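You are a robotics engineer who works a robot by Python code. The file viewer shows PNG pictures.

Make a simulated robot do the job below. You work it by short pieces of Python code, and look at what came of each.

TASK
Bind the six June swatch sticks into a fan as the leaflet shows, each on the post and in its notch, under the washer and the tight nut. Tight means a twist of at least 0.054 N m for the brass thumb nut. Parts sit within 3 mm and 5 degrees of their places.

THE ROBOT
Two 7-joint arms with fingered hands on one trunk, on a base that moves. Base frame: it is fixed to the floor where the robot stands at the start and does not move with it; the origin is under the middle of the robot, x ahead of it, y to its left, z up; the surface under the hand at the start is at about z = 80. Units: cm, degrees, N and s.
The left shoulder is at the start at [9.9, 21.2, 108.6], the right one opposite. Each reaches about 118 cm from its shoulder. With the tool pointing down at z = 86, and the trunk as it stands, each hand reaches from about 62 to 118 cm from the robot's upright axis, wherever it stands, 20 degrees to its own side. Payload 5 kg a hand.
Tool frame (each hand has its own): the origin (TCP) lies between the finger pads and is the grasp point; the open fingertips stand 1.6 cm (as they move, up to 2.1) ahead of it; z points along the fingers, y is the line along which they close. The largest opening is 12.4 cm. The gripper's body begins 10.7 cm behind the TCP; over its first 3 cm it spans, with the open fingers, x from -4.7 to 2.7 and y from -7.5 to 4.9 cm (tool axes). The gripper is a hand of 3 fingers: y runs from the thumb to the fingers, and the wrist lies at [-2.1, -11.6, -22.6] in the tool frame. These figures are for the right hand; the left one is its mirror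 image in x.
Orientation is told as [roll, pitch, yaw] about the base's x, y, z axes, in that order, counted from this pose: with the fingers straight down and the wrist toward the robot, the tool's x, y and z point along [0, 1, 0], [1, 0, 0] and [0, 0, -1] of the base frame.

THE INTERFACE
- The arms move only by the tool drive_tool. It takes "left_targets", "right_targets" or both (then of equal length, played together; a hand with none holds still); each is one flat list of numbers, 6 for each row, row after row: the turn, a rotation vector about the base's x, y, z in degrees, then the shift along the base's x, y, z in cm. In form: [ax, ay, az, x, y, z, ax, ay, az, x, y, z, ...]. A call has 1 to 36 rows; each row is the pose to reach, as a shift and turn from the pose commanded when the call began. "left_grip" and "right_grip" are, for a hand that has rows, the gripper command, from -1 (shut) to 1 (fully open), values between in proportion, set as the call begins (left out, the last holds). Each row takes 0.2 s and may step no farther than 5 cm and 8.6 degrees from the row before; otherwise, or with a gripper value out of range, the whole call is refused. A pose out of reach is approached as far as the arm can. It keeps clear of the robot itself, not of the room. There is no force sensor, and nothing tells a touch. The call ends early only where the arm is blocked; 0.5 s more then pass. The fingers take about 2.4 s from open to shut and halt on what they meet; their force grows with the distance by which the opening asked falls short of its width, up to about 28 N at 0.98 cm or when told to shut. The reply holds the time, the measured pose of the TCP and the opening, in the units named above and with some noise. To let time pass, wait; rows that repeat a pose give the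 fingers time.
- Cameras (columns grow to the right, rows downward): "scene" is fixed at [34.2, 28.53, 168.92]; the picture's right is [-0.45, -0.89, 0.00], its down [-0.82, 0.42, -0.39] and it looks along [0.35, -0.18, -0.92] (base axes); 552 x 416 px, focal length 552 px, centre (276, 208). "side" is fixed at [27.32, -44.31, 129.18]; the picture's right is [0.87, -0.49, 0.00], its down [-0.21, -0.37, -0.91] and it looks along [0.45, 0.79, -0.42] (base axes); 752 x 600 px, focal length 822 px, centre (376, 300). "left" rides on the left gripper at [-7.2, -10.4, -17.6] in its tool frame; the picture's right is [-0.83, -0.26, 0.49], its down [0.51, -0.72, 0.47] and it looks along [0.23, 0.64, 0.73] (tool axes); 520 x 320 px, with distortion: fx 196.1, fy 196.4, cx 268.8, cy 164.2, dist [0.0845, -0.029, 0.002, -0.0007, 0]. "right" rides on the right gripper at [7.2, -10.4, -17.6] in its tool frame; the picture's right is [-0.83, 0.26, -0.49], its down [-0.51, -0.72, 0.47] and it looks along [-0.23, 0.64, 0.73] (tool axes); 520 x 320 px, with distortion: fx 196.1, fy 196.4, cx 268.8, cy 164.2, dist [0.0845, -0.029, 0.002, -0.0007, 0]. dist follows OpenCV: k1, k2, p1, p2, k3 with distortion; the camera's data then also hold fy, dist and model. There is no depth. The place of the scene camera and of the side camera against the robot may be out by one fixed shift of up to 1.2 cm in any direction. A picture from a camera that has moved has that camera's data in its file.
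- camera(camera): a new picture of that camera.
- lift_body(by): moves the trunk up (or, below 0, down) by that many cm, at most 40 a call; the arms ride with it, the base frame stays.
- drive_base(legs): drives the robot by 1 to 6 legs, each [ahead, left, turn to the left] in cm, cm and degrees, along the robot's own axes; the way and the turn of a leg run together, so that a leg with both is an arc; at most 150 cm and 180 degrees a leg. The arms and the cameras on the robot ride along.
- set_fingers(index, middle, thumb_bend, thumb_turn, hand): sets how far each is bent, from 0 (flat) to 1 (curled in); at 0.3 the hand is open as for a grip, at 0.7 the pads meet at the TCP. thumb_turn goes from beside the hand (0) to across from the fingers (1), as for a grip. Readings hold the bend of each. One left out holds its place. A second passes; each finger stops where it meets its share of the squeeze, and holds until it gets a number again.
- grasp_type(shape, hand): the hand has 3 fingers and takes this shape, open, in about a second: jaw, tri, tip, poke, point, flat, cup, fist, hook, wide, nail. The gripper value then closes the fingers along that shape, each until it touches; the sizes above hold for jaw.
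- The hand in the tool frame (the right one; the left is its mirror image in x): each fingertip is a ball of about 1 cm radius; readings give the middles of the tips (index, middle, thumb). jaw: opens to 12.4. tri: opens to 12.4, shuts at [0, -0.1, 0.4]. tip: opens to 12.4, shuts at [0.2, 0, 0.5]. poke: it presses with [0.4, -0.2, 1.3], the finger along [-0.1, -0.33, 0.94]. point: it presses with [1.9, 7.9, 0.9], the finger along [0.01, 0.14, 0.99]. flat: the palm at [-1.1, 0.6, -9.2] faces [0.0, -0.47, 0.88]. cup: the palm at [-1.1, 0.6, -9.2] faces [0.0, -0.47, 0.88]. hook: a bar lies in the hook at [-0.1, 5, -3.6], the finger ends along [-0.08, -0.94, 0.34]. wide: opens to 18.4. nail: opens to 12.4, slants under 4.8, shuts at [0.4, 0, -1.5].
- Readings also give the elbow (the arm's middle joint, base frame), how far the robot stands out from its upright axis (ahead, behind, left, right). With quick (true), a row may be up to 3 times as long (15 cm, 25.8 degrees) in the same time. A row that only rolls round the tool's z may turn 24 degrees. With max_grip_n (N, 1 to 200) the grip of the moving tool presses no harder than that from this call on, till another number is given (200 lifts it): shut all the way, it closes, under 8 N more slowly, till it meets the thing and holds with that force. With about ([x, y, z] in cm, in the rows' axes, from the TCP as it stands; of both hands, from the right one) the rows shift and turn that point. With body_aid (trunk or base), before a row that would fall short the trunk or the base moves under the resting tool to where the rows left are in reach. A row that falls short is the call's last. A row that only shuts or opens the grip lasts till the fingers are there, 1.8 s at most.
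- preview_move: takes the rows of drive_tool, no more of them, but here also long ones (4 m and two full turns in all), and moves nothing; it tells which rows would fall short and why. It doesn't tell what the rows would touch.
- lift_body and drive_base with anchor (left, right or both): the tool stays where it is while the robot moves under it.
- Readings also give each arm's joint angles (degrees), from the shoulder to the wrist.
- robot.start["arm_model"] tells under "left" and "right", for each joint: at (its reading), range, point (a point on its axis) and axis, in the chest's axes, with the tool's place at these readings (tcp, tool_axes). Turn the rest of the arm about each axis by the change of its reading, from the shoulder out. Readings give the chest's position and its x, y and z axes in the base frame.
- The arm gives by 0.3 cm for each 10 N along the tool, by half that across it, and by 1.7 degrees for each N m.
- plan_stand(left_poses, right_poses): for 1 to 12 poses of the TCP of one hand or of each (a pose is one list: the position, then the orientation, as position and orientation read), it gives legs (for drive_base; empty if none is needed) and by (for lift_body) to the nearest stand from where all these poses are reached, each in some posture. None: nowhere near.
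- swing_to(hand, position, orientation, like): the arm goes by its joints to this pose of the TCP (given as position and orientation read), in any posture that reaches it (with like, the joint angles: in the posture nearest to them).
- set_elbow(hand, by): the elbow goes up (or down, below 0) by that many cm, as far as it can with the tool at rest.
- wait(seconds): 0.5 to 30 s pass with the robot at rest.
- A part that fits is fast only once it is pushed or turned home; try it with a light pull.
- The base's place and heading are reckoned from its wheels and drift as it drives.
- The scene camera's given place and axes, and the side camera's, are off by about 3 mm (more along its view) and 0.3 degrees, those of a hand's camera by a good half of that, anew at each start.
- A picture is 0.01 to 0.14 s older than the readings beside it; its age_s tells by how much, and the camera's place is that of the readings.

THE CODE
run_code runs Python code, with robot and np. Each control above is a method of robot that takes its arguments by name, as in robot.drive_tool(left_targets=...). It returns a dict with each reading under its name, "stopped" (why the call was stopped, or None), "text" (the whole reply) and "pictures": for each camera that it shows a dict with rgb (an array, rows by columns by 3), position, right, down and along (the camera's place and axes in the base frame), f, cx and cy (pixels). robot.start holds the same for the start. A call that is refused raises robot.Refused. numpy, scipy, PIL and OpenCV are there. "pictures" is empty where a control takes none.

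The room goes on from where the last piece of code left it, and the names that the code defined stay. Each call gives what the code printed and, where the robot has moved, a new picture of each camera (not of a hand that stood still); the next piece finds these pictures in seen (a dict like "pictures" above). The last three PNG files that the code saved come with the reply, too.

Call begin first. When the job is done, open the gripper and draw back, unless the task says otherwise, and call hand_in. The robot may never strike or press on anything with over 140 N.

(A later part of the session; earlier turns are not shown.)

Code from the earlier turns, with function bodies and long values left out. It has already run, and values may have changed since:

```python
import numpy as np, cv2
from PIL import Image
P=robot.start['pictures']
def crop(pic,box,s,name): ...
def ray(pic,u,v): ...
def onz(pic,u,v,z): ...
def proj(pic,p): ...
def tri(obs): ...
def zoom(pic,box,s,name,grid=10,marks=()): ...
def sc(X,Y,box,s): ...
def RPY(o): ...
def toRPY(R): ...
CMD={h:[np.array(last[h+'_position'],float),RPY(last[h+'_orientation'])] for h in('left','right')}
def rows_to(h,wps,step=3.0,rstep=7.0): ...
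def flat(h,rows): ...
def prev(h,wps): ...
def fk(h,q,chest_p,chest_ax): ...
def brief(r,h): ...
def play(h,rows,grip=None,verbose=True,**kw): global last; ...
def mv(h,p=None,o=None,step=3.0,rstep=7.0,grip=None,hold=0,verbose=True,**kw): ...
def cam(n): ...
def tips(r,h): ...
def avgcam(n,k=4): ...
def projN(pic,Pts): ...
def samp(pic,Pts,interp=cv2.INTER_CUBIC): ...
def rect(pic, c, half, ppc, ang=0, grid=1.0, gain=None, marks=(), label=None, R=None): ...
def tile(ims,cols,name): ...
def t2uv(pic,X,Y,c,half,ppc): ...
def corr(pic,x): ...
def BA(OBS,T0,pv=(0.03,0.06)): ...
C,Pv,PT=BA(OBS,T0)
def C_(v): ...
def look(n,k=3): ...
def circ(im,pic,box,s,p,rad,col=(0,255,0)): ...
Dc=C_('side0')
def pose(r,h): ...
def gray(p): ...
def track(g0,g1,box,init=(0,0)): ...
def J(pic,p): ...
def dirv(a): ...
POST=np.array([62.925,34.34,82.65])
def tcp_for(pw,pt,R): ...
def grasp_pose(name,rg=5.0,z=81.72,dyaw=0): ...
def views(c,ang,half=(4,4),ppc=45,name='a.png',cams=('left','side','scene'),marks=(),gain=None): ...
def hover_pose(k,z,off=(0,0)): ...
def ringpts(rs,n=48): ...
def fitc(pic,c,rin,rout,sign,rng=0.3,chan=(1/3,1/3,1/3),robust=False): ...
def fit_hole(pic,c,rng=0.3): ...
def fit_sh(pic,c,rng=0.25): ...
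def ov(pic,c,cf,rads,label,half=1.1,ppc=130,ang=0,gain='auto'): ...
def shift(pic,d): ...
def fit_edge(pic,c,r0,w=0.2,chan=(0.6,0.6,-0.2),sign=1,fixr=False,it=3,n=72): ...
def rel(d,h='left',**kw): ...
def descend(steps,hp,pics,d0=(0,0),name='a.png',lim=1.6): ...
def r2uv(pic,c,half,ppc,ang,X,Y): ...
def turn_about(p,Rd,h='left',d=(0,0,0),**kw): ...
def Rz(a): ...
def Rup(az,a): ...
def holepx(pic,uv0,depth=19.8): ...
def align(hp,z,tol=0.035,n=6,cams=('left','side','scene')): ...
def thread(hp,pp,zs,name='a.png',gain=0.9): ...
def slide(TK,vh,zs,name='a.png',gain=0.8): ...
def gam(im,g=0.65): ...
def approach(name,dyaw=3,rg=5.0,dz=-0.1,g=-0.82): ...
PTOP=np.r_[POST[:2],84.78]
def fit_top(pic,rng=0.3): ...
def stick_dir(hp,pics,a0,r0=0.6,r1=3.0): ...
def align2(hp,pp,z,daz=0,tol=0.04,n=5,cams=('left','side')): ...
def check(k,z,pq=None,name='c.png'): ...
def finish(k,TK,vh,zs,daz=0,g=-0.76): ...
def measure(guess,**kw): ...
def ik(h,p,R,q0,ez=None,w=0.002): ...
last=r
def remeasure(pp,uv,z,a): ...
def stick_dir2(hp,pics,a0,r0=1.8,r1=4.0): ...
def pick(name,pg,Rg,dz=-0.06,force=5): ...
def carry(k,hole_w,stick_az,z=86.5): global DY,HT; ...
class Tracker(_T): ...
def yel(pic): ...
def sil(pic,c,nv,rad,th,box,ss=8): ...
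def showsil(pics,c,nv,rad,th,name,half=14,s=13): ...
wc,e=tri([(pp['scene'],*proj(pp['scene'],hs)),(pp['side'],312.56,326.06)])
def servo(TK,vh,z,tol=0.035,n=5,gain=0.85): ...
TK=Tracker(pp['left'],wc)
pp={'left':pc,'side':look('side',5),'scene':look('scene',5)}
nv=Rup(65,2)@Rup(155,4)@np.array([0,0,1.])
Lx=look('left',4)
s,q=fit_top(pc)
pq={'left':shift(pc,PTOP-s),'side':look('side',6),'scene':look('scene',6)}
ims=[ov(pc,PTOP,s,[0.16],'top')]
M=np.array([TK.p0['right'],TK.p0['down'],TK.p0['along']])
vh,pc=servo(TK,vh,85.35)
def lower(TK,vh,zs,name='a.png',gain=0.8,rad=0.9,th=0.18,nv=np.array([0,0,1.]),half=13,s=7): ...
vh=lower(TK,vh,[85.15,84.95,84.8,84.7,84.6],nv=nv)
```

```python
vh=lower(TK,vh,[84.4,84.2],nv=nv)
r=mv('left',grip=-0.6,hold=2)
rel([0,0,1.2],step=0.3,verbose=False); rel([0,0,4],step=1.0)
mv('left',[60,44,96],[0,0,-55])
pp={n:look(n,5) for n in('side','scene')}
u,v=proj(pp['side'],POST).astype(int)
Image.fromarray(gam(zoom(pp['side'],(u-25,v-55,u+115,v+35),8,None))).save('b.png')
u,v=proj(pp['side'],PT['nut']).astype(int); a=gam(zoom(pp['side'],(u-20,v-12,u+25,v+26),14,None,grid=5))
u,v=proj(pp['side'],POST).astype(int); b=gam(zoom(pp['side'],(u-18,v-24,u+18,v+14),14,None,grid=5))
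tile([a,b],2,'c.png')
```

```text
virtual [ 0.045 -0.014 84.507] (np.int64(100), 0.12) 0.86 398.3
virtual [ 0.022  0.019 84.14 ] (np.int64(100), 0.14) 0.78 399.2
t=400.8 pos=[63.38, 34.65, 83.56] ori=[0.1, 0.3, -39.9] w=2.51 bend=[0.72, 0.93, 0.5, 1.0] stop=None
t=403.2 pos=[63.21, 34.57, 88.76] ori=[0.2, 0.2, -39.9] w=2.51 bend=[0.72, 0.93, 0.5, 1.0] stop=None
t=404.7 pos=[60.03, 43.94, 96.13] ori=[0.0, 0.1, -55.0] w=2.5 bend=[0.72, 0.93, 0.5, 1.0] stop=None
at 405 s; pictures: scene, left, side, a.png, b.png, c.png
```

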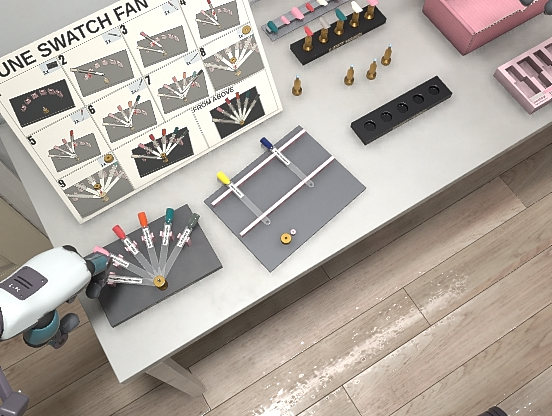

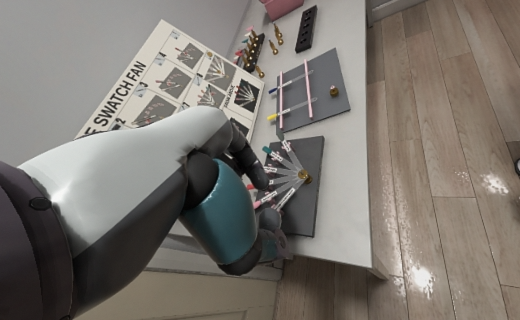

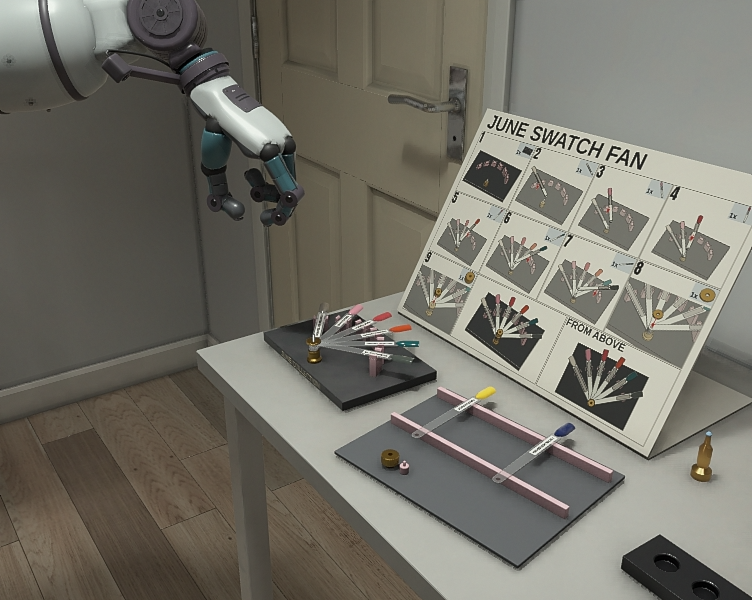

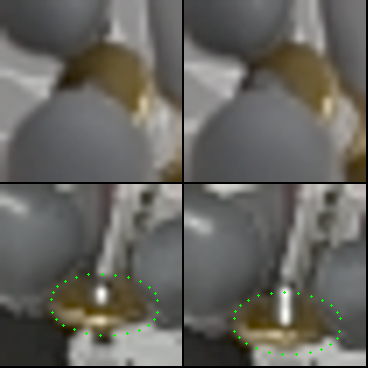

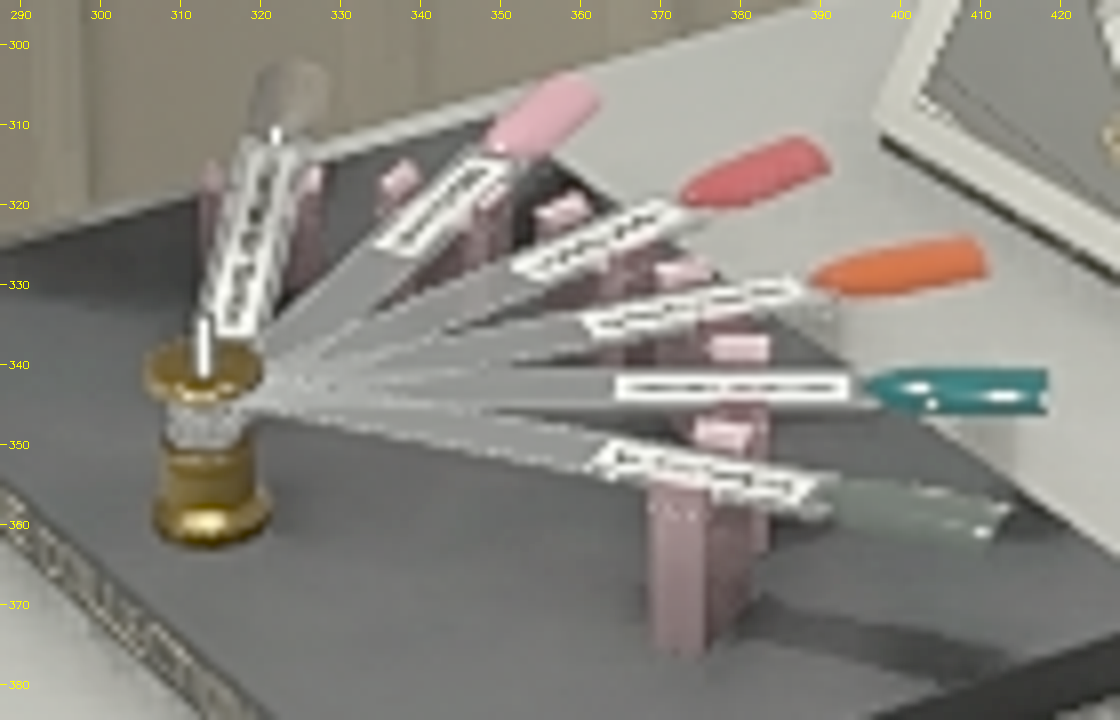

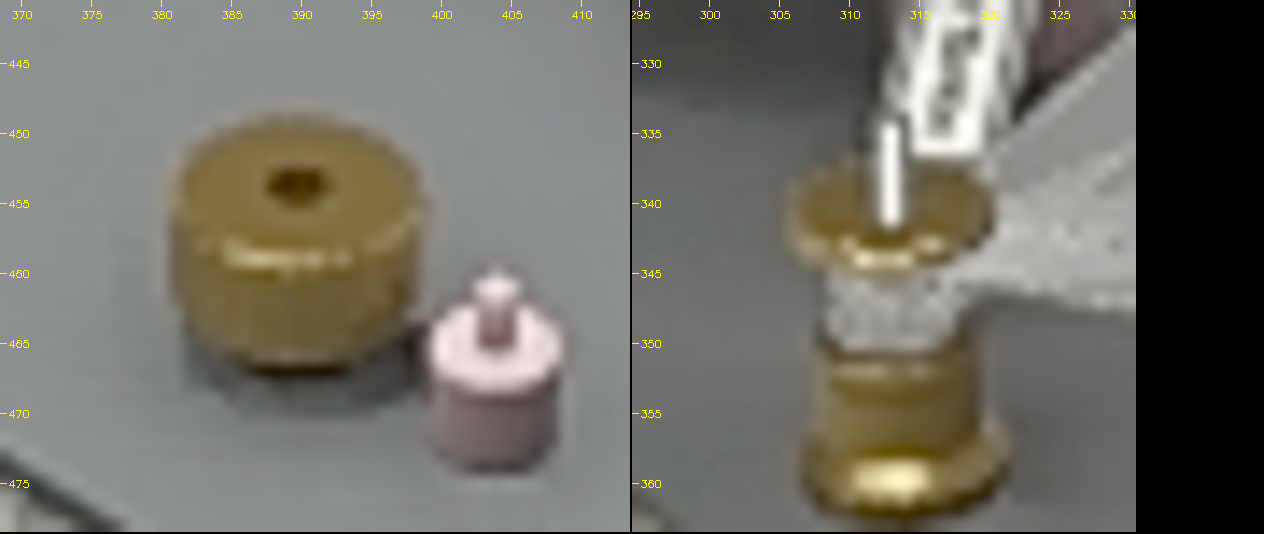

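```python
import inspect
print(CMD['left'][0], toRPY(CMD['left'][1]))
print({k:v for k,v in last.items() if k not in ('pictures','text')})
```

```text
[60. 44. 96.] [  0.   0. -55.]
{'stopped': None, 't': 404.7, 'left_position': [60.03, 43.94, 96.13], 'left_orientation': [0.0, 0.1, -55.0], 'left_width': 2.5, 'left_shape': 'nail', 'left_bend': [0.72, 0.93, 0.5, 1.0], 'left_fingertips': [[-0.42, 2.22, -1.41], [1.29, -0.47, -5.78], [-0.26, -2.28, -1.71]], 'left_joint angles': [-24.5, 91.1, 69.8, 112.6, 113.9, -67.5, -33.5], 'left_elbow': [14.03, 68.61, 111.33], 'right_position': [68.27, -31.81, 106.09], 'right_orientation': [0.3, 0.0, 30.1], 'right_width': 1.62, 'right_shape': 'nail', 'right_bend': [0.73, 0.93, 0.5, 1.0], 'right_fingertips': [[0.48, 1.84, -1.53], [-1.28, -0.46, -5.64], [0.18, -1.85, -1.73]], 'right_joint angles': [144.1, 73.1, -88.5, 114.3, 95.1, -69.2, 13.5], 'right_elbow': [25.92, -66.0, 116.11], "left joints allow a turn about the tool's z of": [150.0, -180.0], 'trunk travel left (down, up)': [-29.7, 26.6], 'robot x, y, heading': [0.16, -0.06, -0.1], 'stands out': [74.7, 29.5, 76.5, 74.1], 'chest position': [7.91, 0.06, 111.56], 'chest axes': [[0.8164, 0.0, -0.5775], [0.0001, 1.0, 0.0001], [0.5775, -0.0001, 0.8164]]}
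at 405 s; pictures: none, as the robot has not moved
```

```python
S=look('scene',3); D=look('side',3)
from PIL import Image
Image.fromarray(np.clip(S['rgb'],0,255).astype(np.uint8)).resize((1104,832),Image.LANCZOS).save('s.png')
Image.fromarray(np.clip(D['rgb'],0,255).astype(np.uint8)).resize((1128,900),Image.LANCZOS).save('d.png')
n=np.array([60.87,12.76,81.3])
u=proj(D,n); print(u)
zoom(D,(int(u[0])-35,int(u[1])-28,int(u[0])+35,int(u[1])+28),13,'a.png')
print(robot.start['text'][:3000])
```

```text
[389.7   458.561]
t: 0.0
left_position: [54.76, 42.36, 104.48]
left_orientation: [0.0, -0.1, 0.0]
left_width: 12.36
left_shape: jaw
left_bend: [0.3, 0.3, 0.3, 0.97]
left_fingertips: [[-0.89, 7.1, 0.44], [1.59, 7.09, 0.54], [-0.04, -7.16, 0.13]]
left_joint angles: [40.9, 83.7, 27.6, 131.3, 82.8, -89.9, 38.1]
left_elbow: [13.71, 68.85, 105.1]
right_position: [65.44, -9.65, 112.81]
right_orientation: [0.1, 0.0, -0.1]
right_width: 12.4
right_shape: jaw
right_bend: [0.3, 0.3, 0.3, 0.97]
right_fingertips: [[0.86, 7.13, 0.38], [-1.58, 7.25, 0.5], [-0.11, -7.18, 0.16]]
right_joint angles: [125.4, 37.7, -51.5, 120.1, -110.5, 114.6, -112.2]
right_elbow: [49.25, -48.11, 110.21]
trunk travel left (down, up): [-27.5, 28.8]
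robot x, y, heading: [0.16, -0.06, -0.1]
stands out: [75.0, 29.7, 77.5, 57.5]
chest position: [8.32, -0.02, 109.8]
chest axes: [[0.8074, 0.0, -0.59], [0.0, 1.0, 0.0], [0.59, 0.0, 0.8074]]
at 405 s; pictures: s.png, d.png, a.png
```

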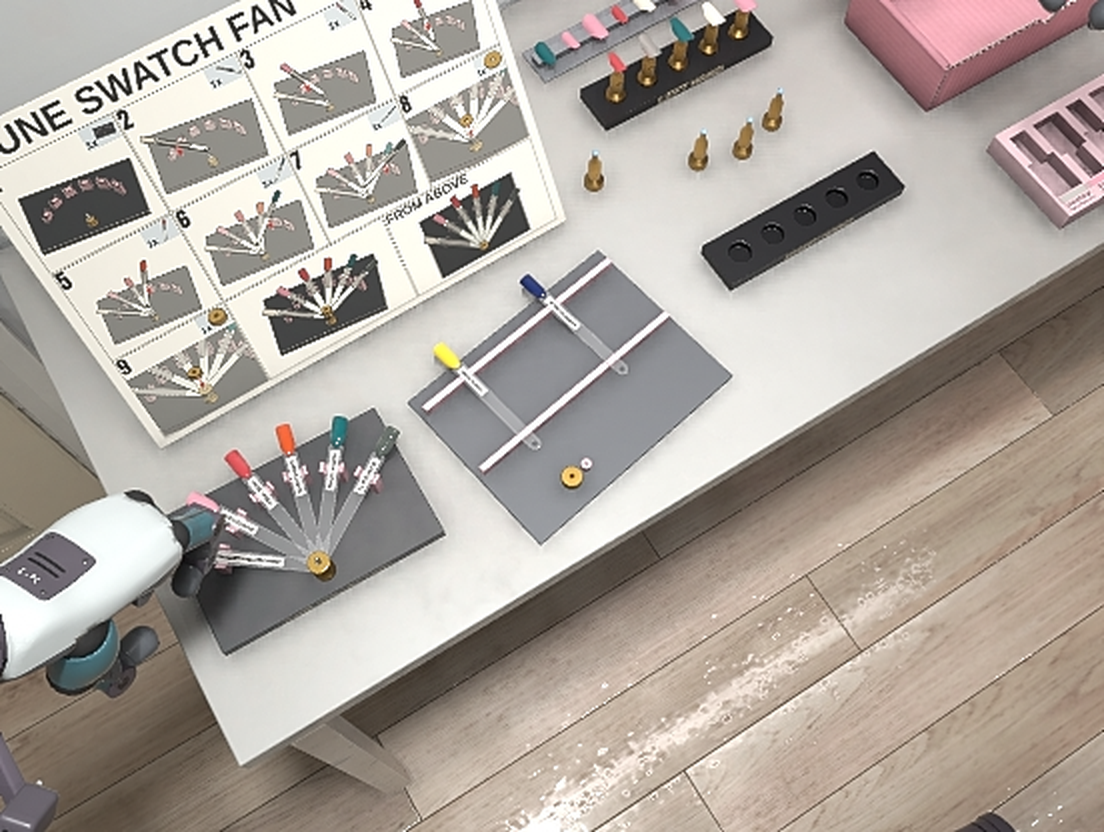

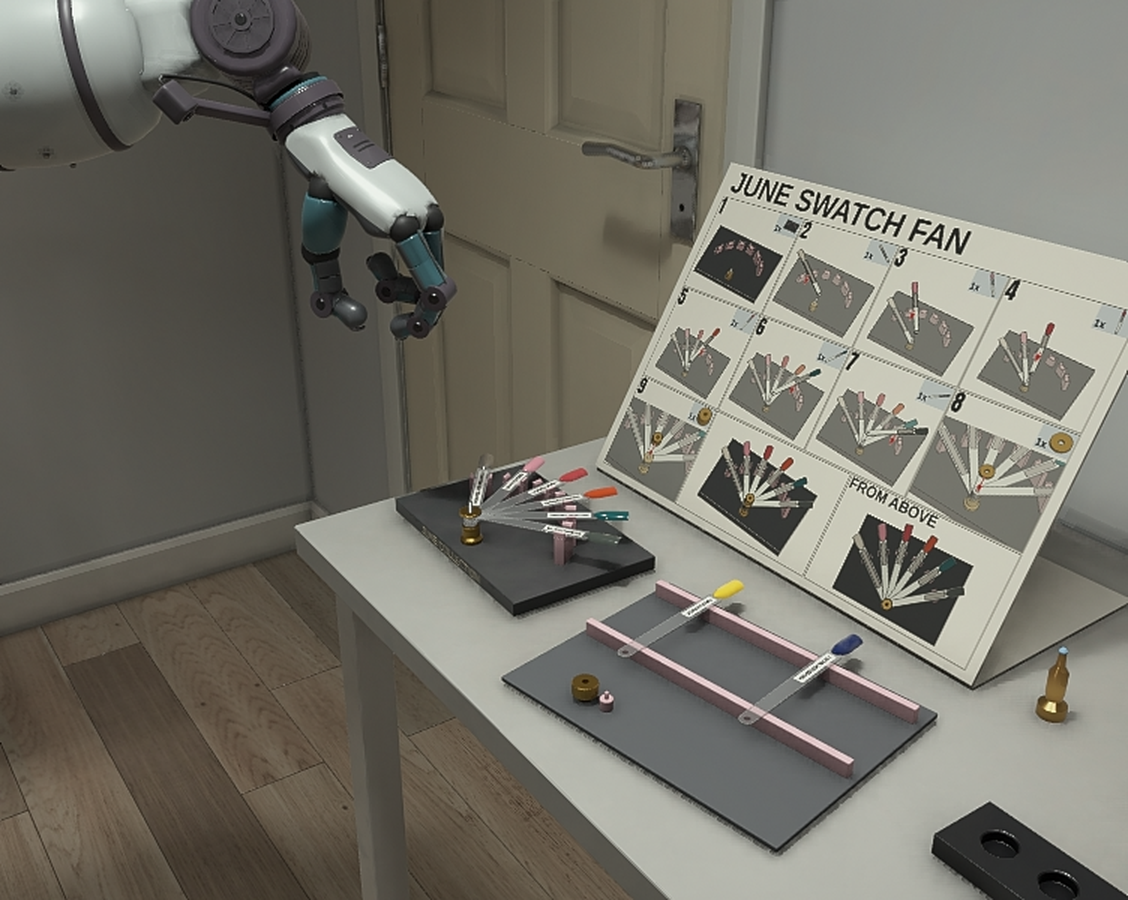

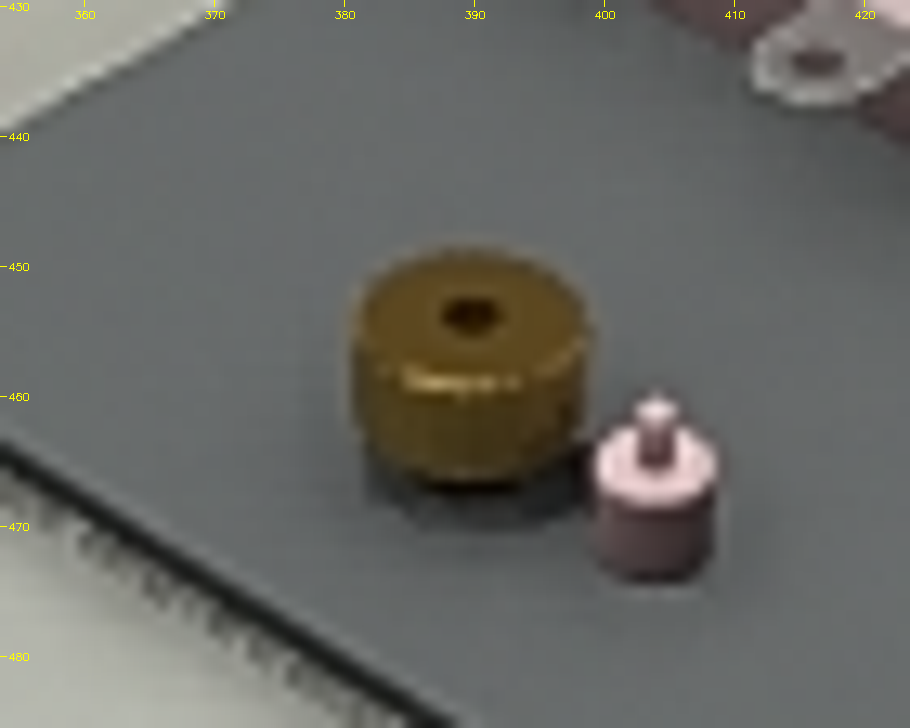

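```python
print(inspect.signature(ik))
for j in robot.start['arm_model']['left']['joints'] if isinstance(robot.start['arm_model']['left'],dict) and 'joints' in robot.start['arm_model']['left'] else [robot.start['arm_model']['left']]:
    print(j)
for yaw in (-20,0,20):
    print('nut',yaw); prev('left',[(np.array([60.87,12.76,92]),RPY([0,0,yaw])),(np.array([60.87,12.76,82]),RPY([0,0,yaw]))])
print('post')
prev('left',[(np.array([62.9,34.3,90]),RPY([0,0,-55]))]+[(np.array([62.9,34.3,85.5]),RPY([0,0,y])) for y in (-30,0,20,40,60,80,100)])
prev('left',[(np.array([62.9,34.3,90]),RPY([0,0,-55]))]+[(np.array([62.9,34.3,85.5]),RPY([0,0,y])) for y in (-90,-120,-140,-160,-180)])
```

```text
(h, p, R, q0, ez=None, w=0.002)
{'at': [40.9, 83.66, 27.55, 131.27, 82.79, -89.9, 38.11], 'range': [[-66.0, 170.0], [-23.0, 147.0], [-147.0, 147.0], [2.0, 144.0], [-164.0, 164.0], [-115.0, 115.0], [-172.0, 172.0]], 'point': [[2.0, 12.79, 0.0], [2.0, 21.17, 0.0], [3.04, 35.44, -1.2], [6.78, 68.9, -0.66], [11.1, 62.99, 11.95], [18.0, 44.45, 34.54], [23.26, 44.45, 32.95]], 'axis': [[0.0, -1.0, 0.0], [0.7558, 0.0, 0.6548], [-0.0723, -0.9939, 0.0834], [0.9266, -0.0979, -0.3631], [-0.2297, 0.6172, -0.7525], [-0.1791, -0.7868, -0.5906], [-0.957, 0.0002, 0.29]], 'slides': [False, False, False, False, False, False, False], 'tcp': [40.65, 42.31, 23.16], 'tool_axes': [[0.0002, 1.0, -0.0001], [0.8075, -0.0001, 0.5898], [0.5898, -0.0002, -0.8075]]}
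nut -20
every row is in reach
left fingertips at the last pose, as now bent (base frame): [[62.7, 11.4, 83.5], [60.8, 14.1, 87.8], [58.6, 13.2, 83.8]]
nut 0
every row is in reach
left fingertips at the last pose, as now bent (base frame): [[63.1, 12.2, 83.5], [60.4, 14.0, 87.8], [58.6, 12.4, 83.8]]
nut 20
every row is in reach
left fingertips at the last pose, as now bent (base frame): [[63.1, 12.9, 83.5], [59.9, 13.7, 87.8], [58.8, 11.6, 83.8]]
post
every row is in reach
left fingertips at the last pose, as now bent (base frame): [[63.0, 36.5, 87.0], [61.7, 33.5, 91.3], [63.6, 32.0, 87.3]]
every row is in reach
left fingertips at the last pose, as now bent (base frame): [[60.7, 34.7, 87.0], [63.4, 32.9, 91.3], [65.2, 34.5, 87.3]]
at 405 s; pictures: scene, side
```

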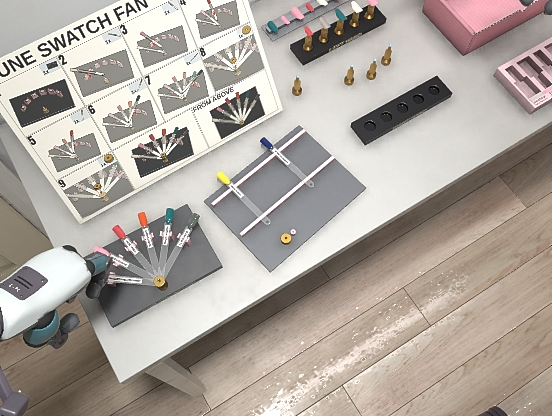

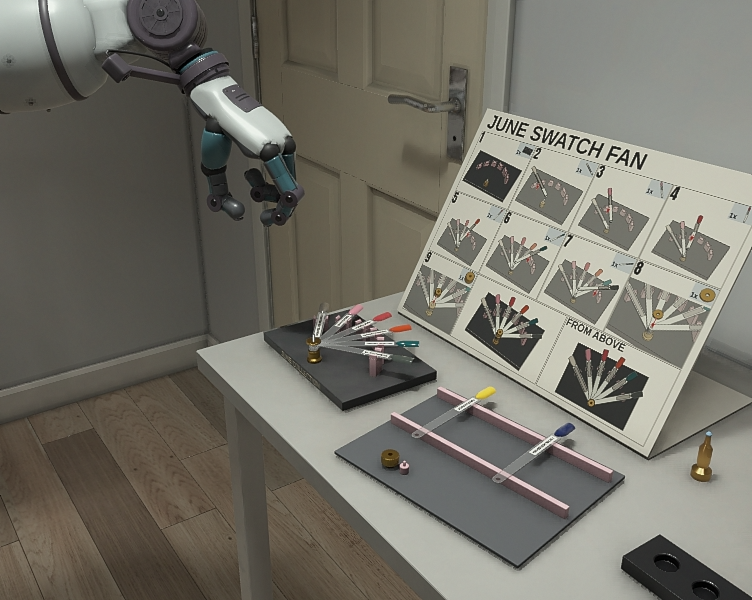

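```python
mv('left',[60.87,14,96],[0,0,0])
def avg_tips(n=3):
    a=[]
    for i in range(n):
        r=robot.wait(seconds=0.5); a.append(r['left_fingertips'])
    return np.mean(a,0).round(2), r['left_width'], r['left_bend']
for sh in ('tri','tip'):
    robot.grasp_type(shape=sh,hand='left')
    for g in (-0.5,-0.6,-0.7,-0.8):
        rel([0,0,0],grip=g,hold=3,verbose=False,max_grip_n=200)
        t,w,b=avg_tips(2); print(sh,g,w,b,t.tolist())
```

```text
t=407.4 pos=[60.87, 13.91, 95.99] ori=[-0.2, 0.3, 0.3] w=2.5 bend=[0.72, 0.93, 0.5, 1.0] stop=None
tri -0.5 3.14 [0.6, 0.6, 0.6, 1.0] [[-1.07, 2.61, 0.48], [1.15, 2.48, 0.5], [0.0, -2.72, 0.36]]
tri -0.6 2.6 [0.62, 0.62, 0.61, 1.0] [[-1.18, 2.24, 0.5], [1.23, 2.24, 0.52], [0.0, -2.44, 0.27]]
tri -0.7 1.83 [0.64, 0.64, 0.64, 1.0] [[-1.22, 1.9, 0.5], [1.21, 1.89, 0.49], [0.02, -1.99, 0.32]]
tri -0.8 1.07 [0.66, 0.66, 0.68, 1.0] [[-1.2, 1.61, 0.5], [1.27, 1.65, 0.56], [0.02, -1.66, 0.43]]
tip -0.5 3.25 [0.59, 0.93, 0.6, 1.0] [[-0.19, 2.48, 0.49], [1.3, -0.43, -5.7], [0.03, -2.63, 0.45]]
tip -0.6 2.32 [0.61, 0.93, 0.62, 1.0] [[-0.17, 2.24, 0.51], [1.3, -0.43, -5.7], [-0.02, -2.32, 0.41]]
tip -0.7 1.7 [0.63, 0.93, 0.65, 1.0] [[-0.2, 1.93, 0.5], [1.36, -0.39, -5.65], [-0.01, -2.07, 0.36]]
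tip -0.8 1.31 [0.65, 0.93, 0.66, 1.0] [[-0.29, 1.61, 0.56], [1.36, -0.39, -5.65], [0.03, -1.66, 0.41]]
at 432 s; pictures: scene, left, side
```

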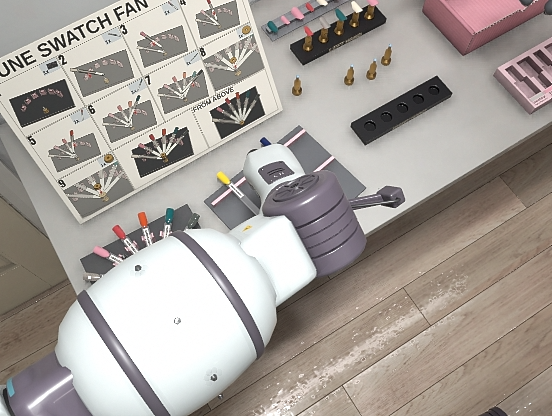

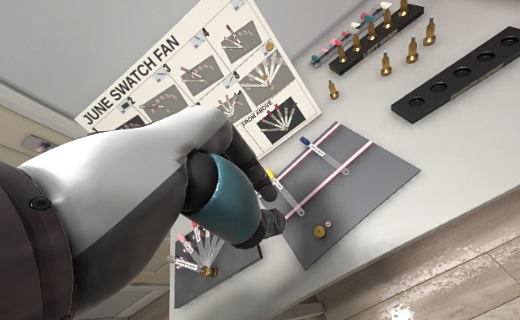

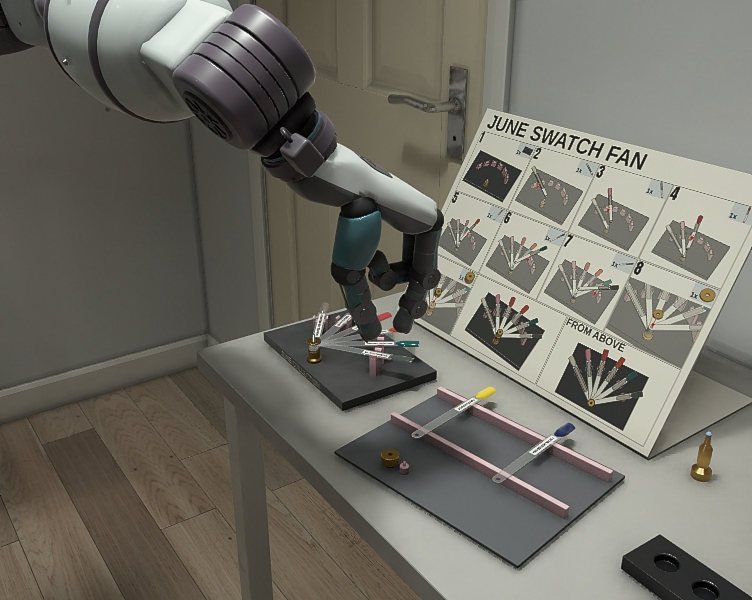

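```python
robot.grasp_type(shape='tri',hand='left')
rel([0,0,0],grip=-0.6,hold=4,verbose=False,max_grip_n=200)
NUT=np.array([60.87,12.76,81.87])
print(Rup(0,10)@np.array([1,0,0]))
def Rn(yaw,t=2.0): return Rup(yaw,t)@RPY([0,0,yaw])
GP=np.array([0.0,0.14,0.44])   # centre of the three balls' circle in the tool frame
Rg=Rn(35)
p=tcp_for(np.array([NUT[0],NUT[1],85.0]),GP,Rg); print(p, toRPY(Rg))
prev('left',[(p+[0,0,5],Rg),(p,Rg),(p-[0,0,3.4],Rg)])
mv('left',p+[0,0,5],Rg); mv('left',p,Rg,step=1.5,hold=1)
L=look('left',3); D=look('side',3)
u=proj(L,NUT); 
a=zoom(L,(int(u[0])-45,int(u[1])-40,int(u[0])+45,int(u[1])+30),10,'a.png',marks=[u])
u=proj(D,NUT)
b=zoom(D,(int(u[0])-50,int(u[1])-60,int(u[0])+50,int(u[1])+25),9,'b.png',marks=[u])
```

```text
[0.985 0.    0.174]
[60.743 12.671 85.435] [ 0. -2. 35.]
every row is in reach
left fingertips at the last pose, as now bent (base frame): [[63.2, 12.9, 81.7], [61.8, 14.8, 81.7], [58.8, 11.3, 81.7]]
t=437.0 pos=[60.82, 12.49, 90.46] ori=[-0.2, -2.0, 34.9] w=2.56 bend=[0.62, 0.62, 0.62, 1.0] stop=None
t=438.2 pos=[60.74, 12.55, 85.46] ori=[-0.2, -2.0, 34.8] w=2.56 bend=[0.62, 0.62, 0.62, 1.0] stop=None
at 438 s; pictures: scene, left, side, a.png, b.png
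```

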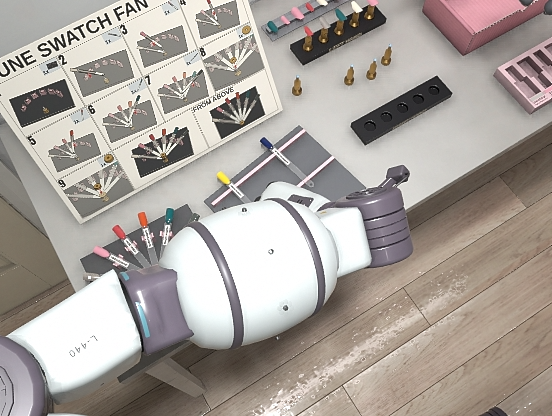

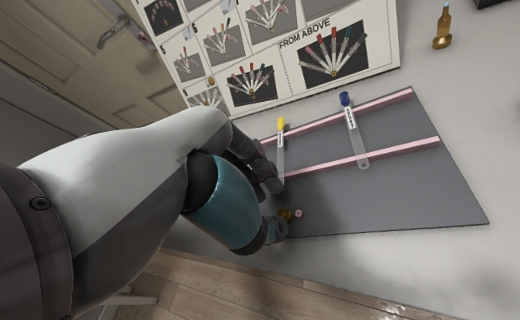

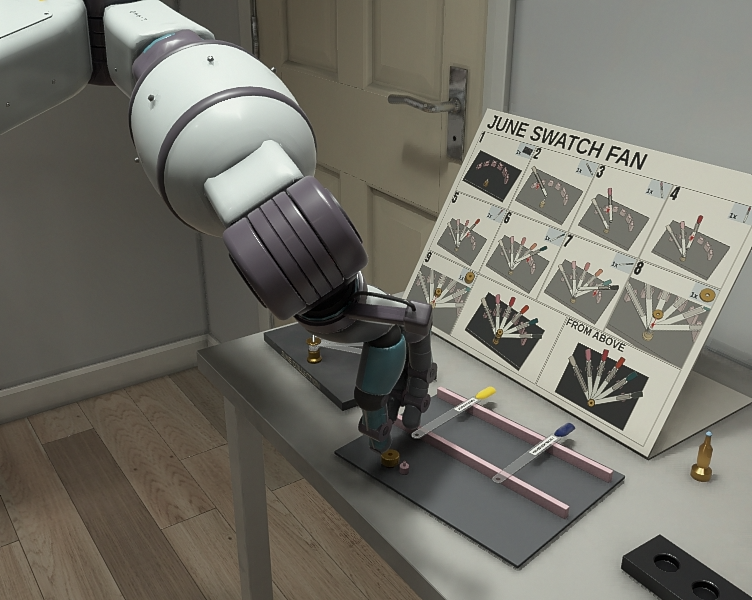

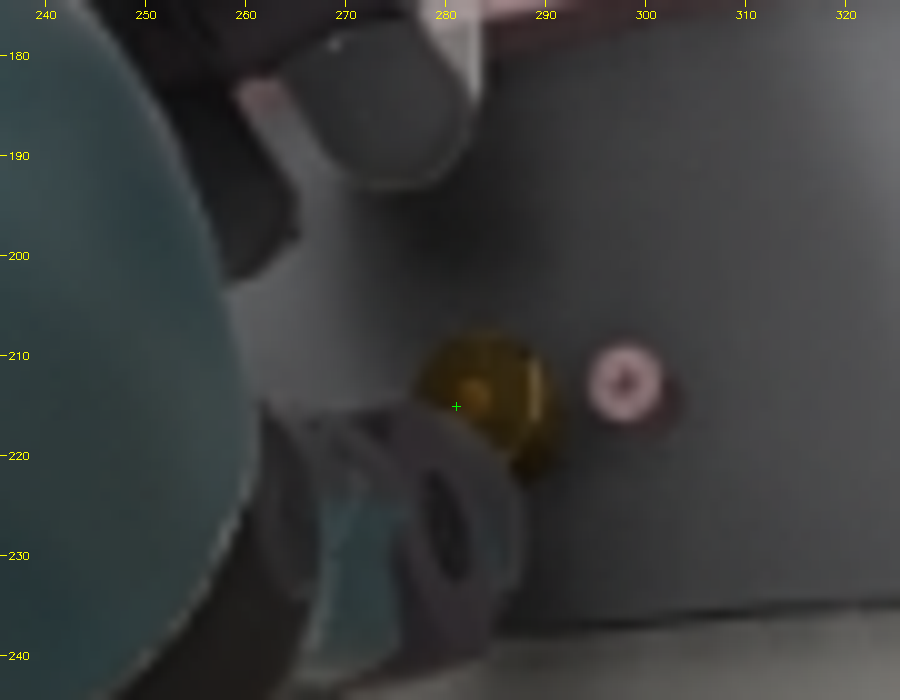

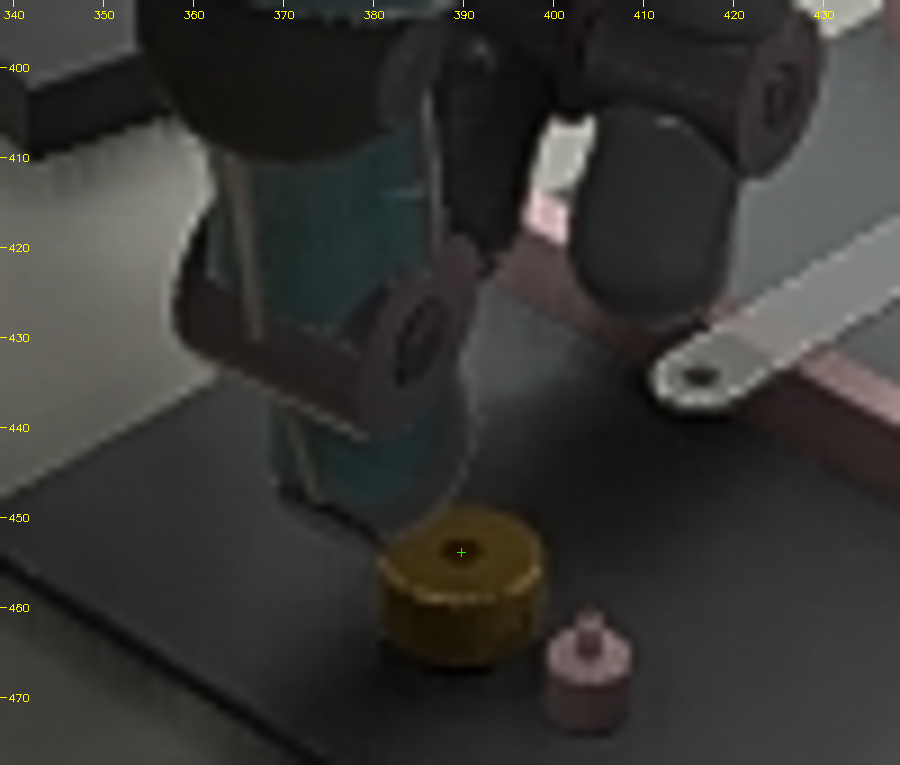

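```python
L=look('left',5)
print('left hole',onz(L,(283,213.8),81.87),' peg',onz(L,(298,212.6),81.36))
print('side hole',onz(D,(389.8,453.7),81.87))
print('stick end',onz(D,(412.5,436.5),81.85),onz(D,(411,435),81.85),onz(D,(415,438),81.85),'hole',onz(D,(416.3,434.2),81.85))
P=[];O=[];T=[]
for i in range(5):
    r=robot.wait(seconds=0.5); P.append(r['left_position']);O.append(r['left_orientation']);T.append(r['left_fingertips'])
P=np.mean(P,0);O=np.mean(O,0);T=np.mean(T,0); print(P,O,T, r['left_joint angles'],r['left_elbow'])
W=P+T@RPY(O).T; print(W)
D=look('side',3); u=proj(D,NUT)
mk=[]
for w in W:
    c=proj(D,w); dist=np.dot(w-D['position'],D['along']); rr=1.05*D['f']/dist
    mk+= [c+rr*np.array([np.cos(a),np.sin(a)]) for a in np.linspace(0,2*np.pi,16,endpoint=False)]
D2=dict(D); D2['rgb']=np.clip(255*(np.asarray(D['rgb'])/255.)**0.6,0,255)
b=zoom(D2,(int(u[0])-45,int(u[1])-55,int(u[0])+45,int(u[1])+20),11,'b.png',marks=mk)
mk=[]
for w in W:
    c=proj(L,w); dist=np.dot(w-L['position'],L['along']); rr=1.05*L['f']/dist
    mk+= [c+rr*np.array([np.cos(a),np.sin(a)]) for a in np.linspace(0,2*np.pi,16,endpoint=False)]
L2=dict(L); L2['rgb']=np.clip(255*(np.asarray(L['rgb'])/255.)**0.6,0,255)
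u=proj(L,NUT)
a=zoom(L2,(int(u[0])-40,int(u[1])-45,int(u[0])+30,int(u[1])+25),13,'a.png',marks=mk+[u])
```

```text
Traceback (most recent call last):
  File "code105", line 2, in <module>
    print('left hole',onz(L,(283,213.8),81.87),' peg',onz(L,(298,212.6),81.36))
                      ~~~^^^^^^^^^^^^^^^^^^^^^
TypeError: onz() missing 1 required positional argument: 'z'
at 438 s; pictures: none, as the robot has not moved
```

```python
print('left hole',onz(L,283,213.8,81.87),' peg',onz(L,298,212.6,81.36))
print('side hole',onz(D,389.8,453.7,81.87))
print('stick end',onz(D,412.5,436.5,81.85),onz(D,411,435,81.85),onz(D,415,438,81.85),'hole',onz(D,416.3,434.2,81.85))
def meas(n=4,h='left'):
    P=[];O=[];T=[]
    for i in range(n):
        r=robot.wait(seconds=0.5); P.append(r[h+'_position']);O.append(r[h+'_orientation']);T.append(r[h+'_fingertips'])
    P=np.mean(P,0);O=np.mean(O,0);T=np.mean(T,0)
    return P,O,T,P+T@RPY(O).T,r
P,O,T,W,r=meas(5); print(P,O,T, r['left_joint angles'],r['left_elbow']); print(W)
def balls(pic,W,rad=1.05):
    mk=[]
    for w in W:
        c=proj(pic,w); dist=np.dot(w-pic['position'],pic['along']); rr=rad*pic['f']/dist
        mk+= [c+rr*np.array([np.cos(a),np.sin(a)]) for a in np.linspace(0,2*np.pi,16,endpoint=False)]
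    return mk
def bright(pic,g=0.6):
    q=dict(pic); q['rgb']=np.clip(255*(np.clip(np.asarray(pic['rgb'],float),0,255)/255.)**g,0,255).astype(np.uint8); return q
D=look('side',3); u=proj(D,NUT)
b=zoom(bright(D),(int(u[0])-45,int(u[1])-55,int(u[0])+45,int(u[1])+20),11,'b.png',marks=balls(D,W))
u=proj(L,NUT)
a=zoom(bright(L),(int(u[0])-40,int(u[1])-45,int(u[0])+30,int(u[1])+25),13,'a.png',marks=balls(L,W)+[u])
```

```text
left hole [61.055 12.544 81.87 ]  peg [61.587 10.892 81.36 ]
side hole [60.881 12.77  81.87 ]
stick end [64.403 14.21  81.85 ] [64.411 14.512 81.85 ] [64.484 13.86  81.85 ] hole [64.958 14.369 81.85 ]
[60.704 12.55  85.478] [-0.3 -2.  34.7] [[-1.23  2.19  0.5 ]
 [ 1.19  2.14  0.55]
 [-0.04 -2.28  0.27]] [-39.2, 139.4, 68.3, 134.6, 59.9, -97.9, 128.7] [46.99, 49.68, 120.16]
[[63.219 12.792 85.061]
 [61.802 14.755 84.997]
 [58.862 11.224 85.129]]
at 441 s; pictures: scene, side, b.png, a.png
```

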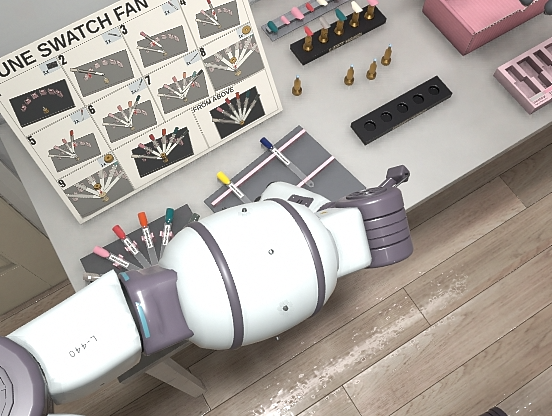

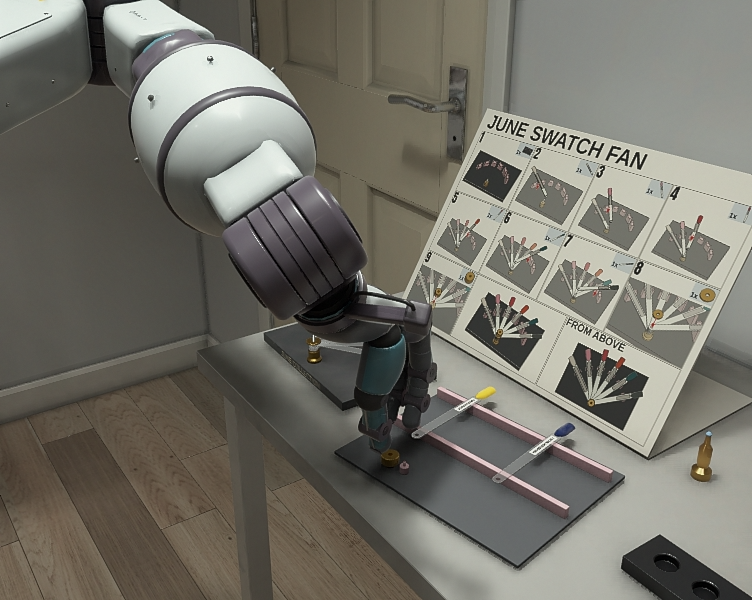

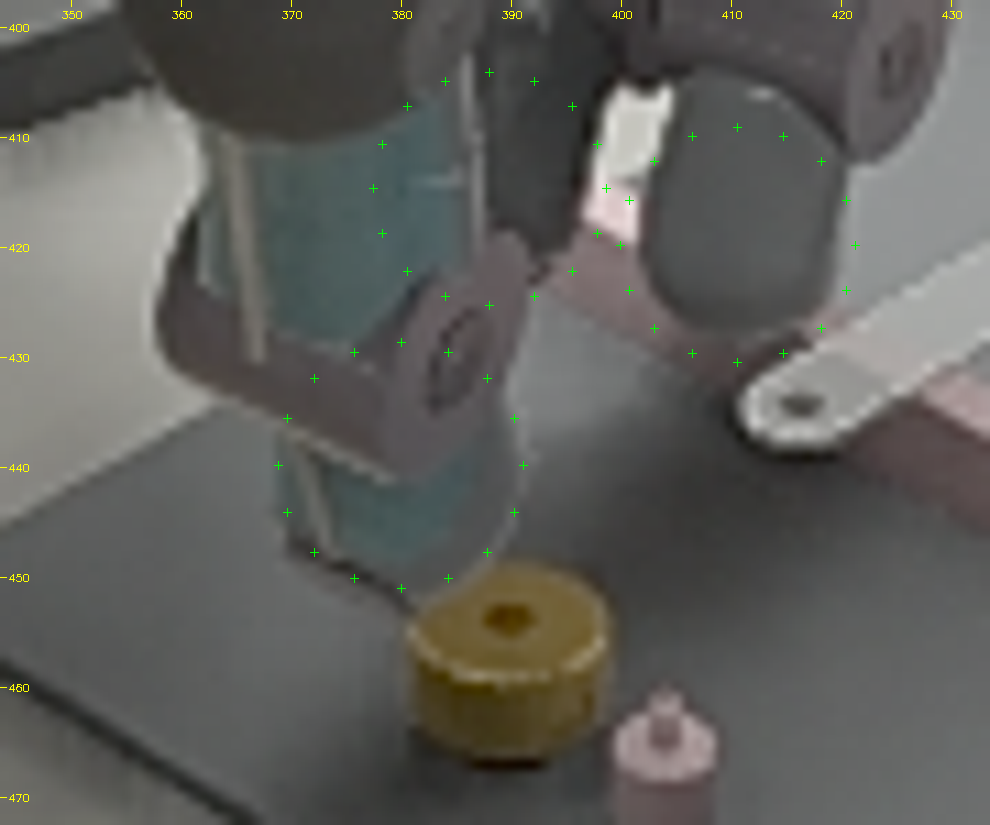

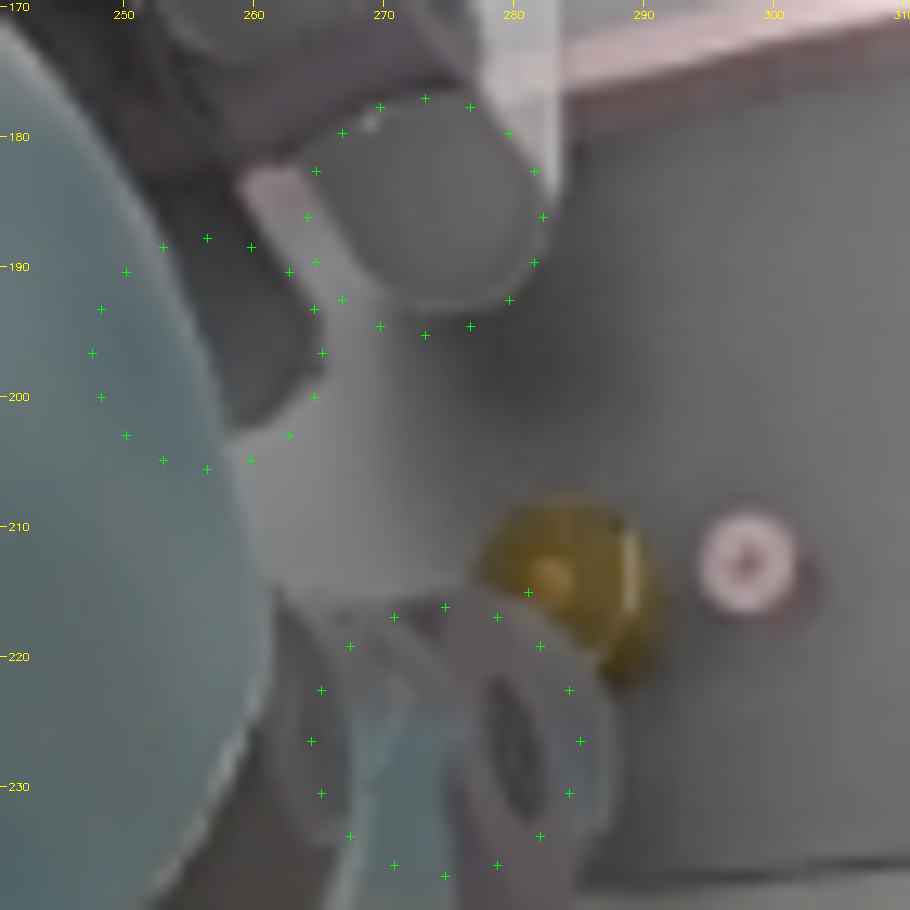

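```python
NUTREF=dict(side=D)
rel([-0.03,0.05,-2.2],step=0.8,hold=1)
P,O,T,W,r=meas(3); print(P,O); print(W)
D=look('side',3); u=proj(D,NUT)
zoom(bright(D),(int(u[0])-45,int(u[1])-35,int(u[0])+45,int(u[1])+30),11,'a.png',marks=balls(D,W))
L=look('left',3);u=proj(L,NUT)
zoom(bright(L),(int(u[0])-35,int(u[1])-35,int(u[0])+35,int(u[1])+25),13,'b.png',marks=[u])
```

```text
t=441.7 pos=[60.76, 12.62, 83.54] ori=[-0.3, -2.0, 34.8] w=2.56 bend=[0.62, 0.62, 0.62, 1.0] stop=None
[60.73  12.627 83.533] [-0.3   -2.    34.733]
[[63.245 12.871 83.117]
 [61.827 14.832 83.052]
 [58.889 11.3   83.184]]
at 443 s; pictures: scene, left, side, a.png, b.png
```

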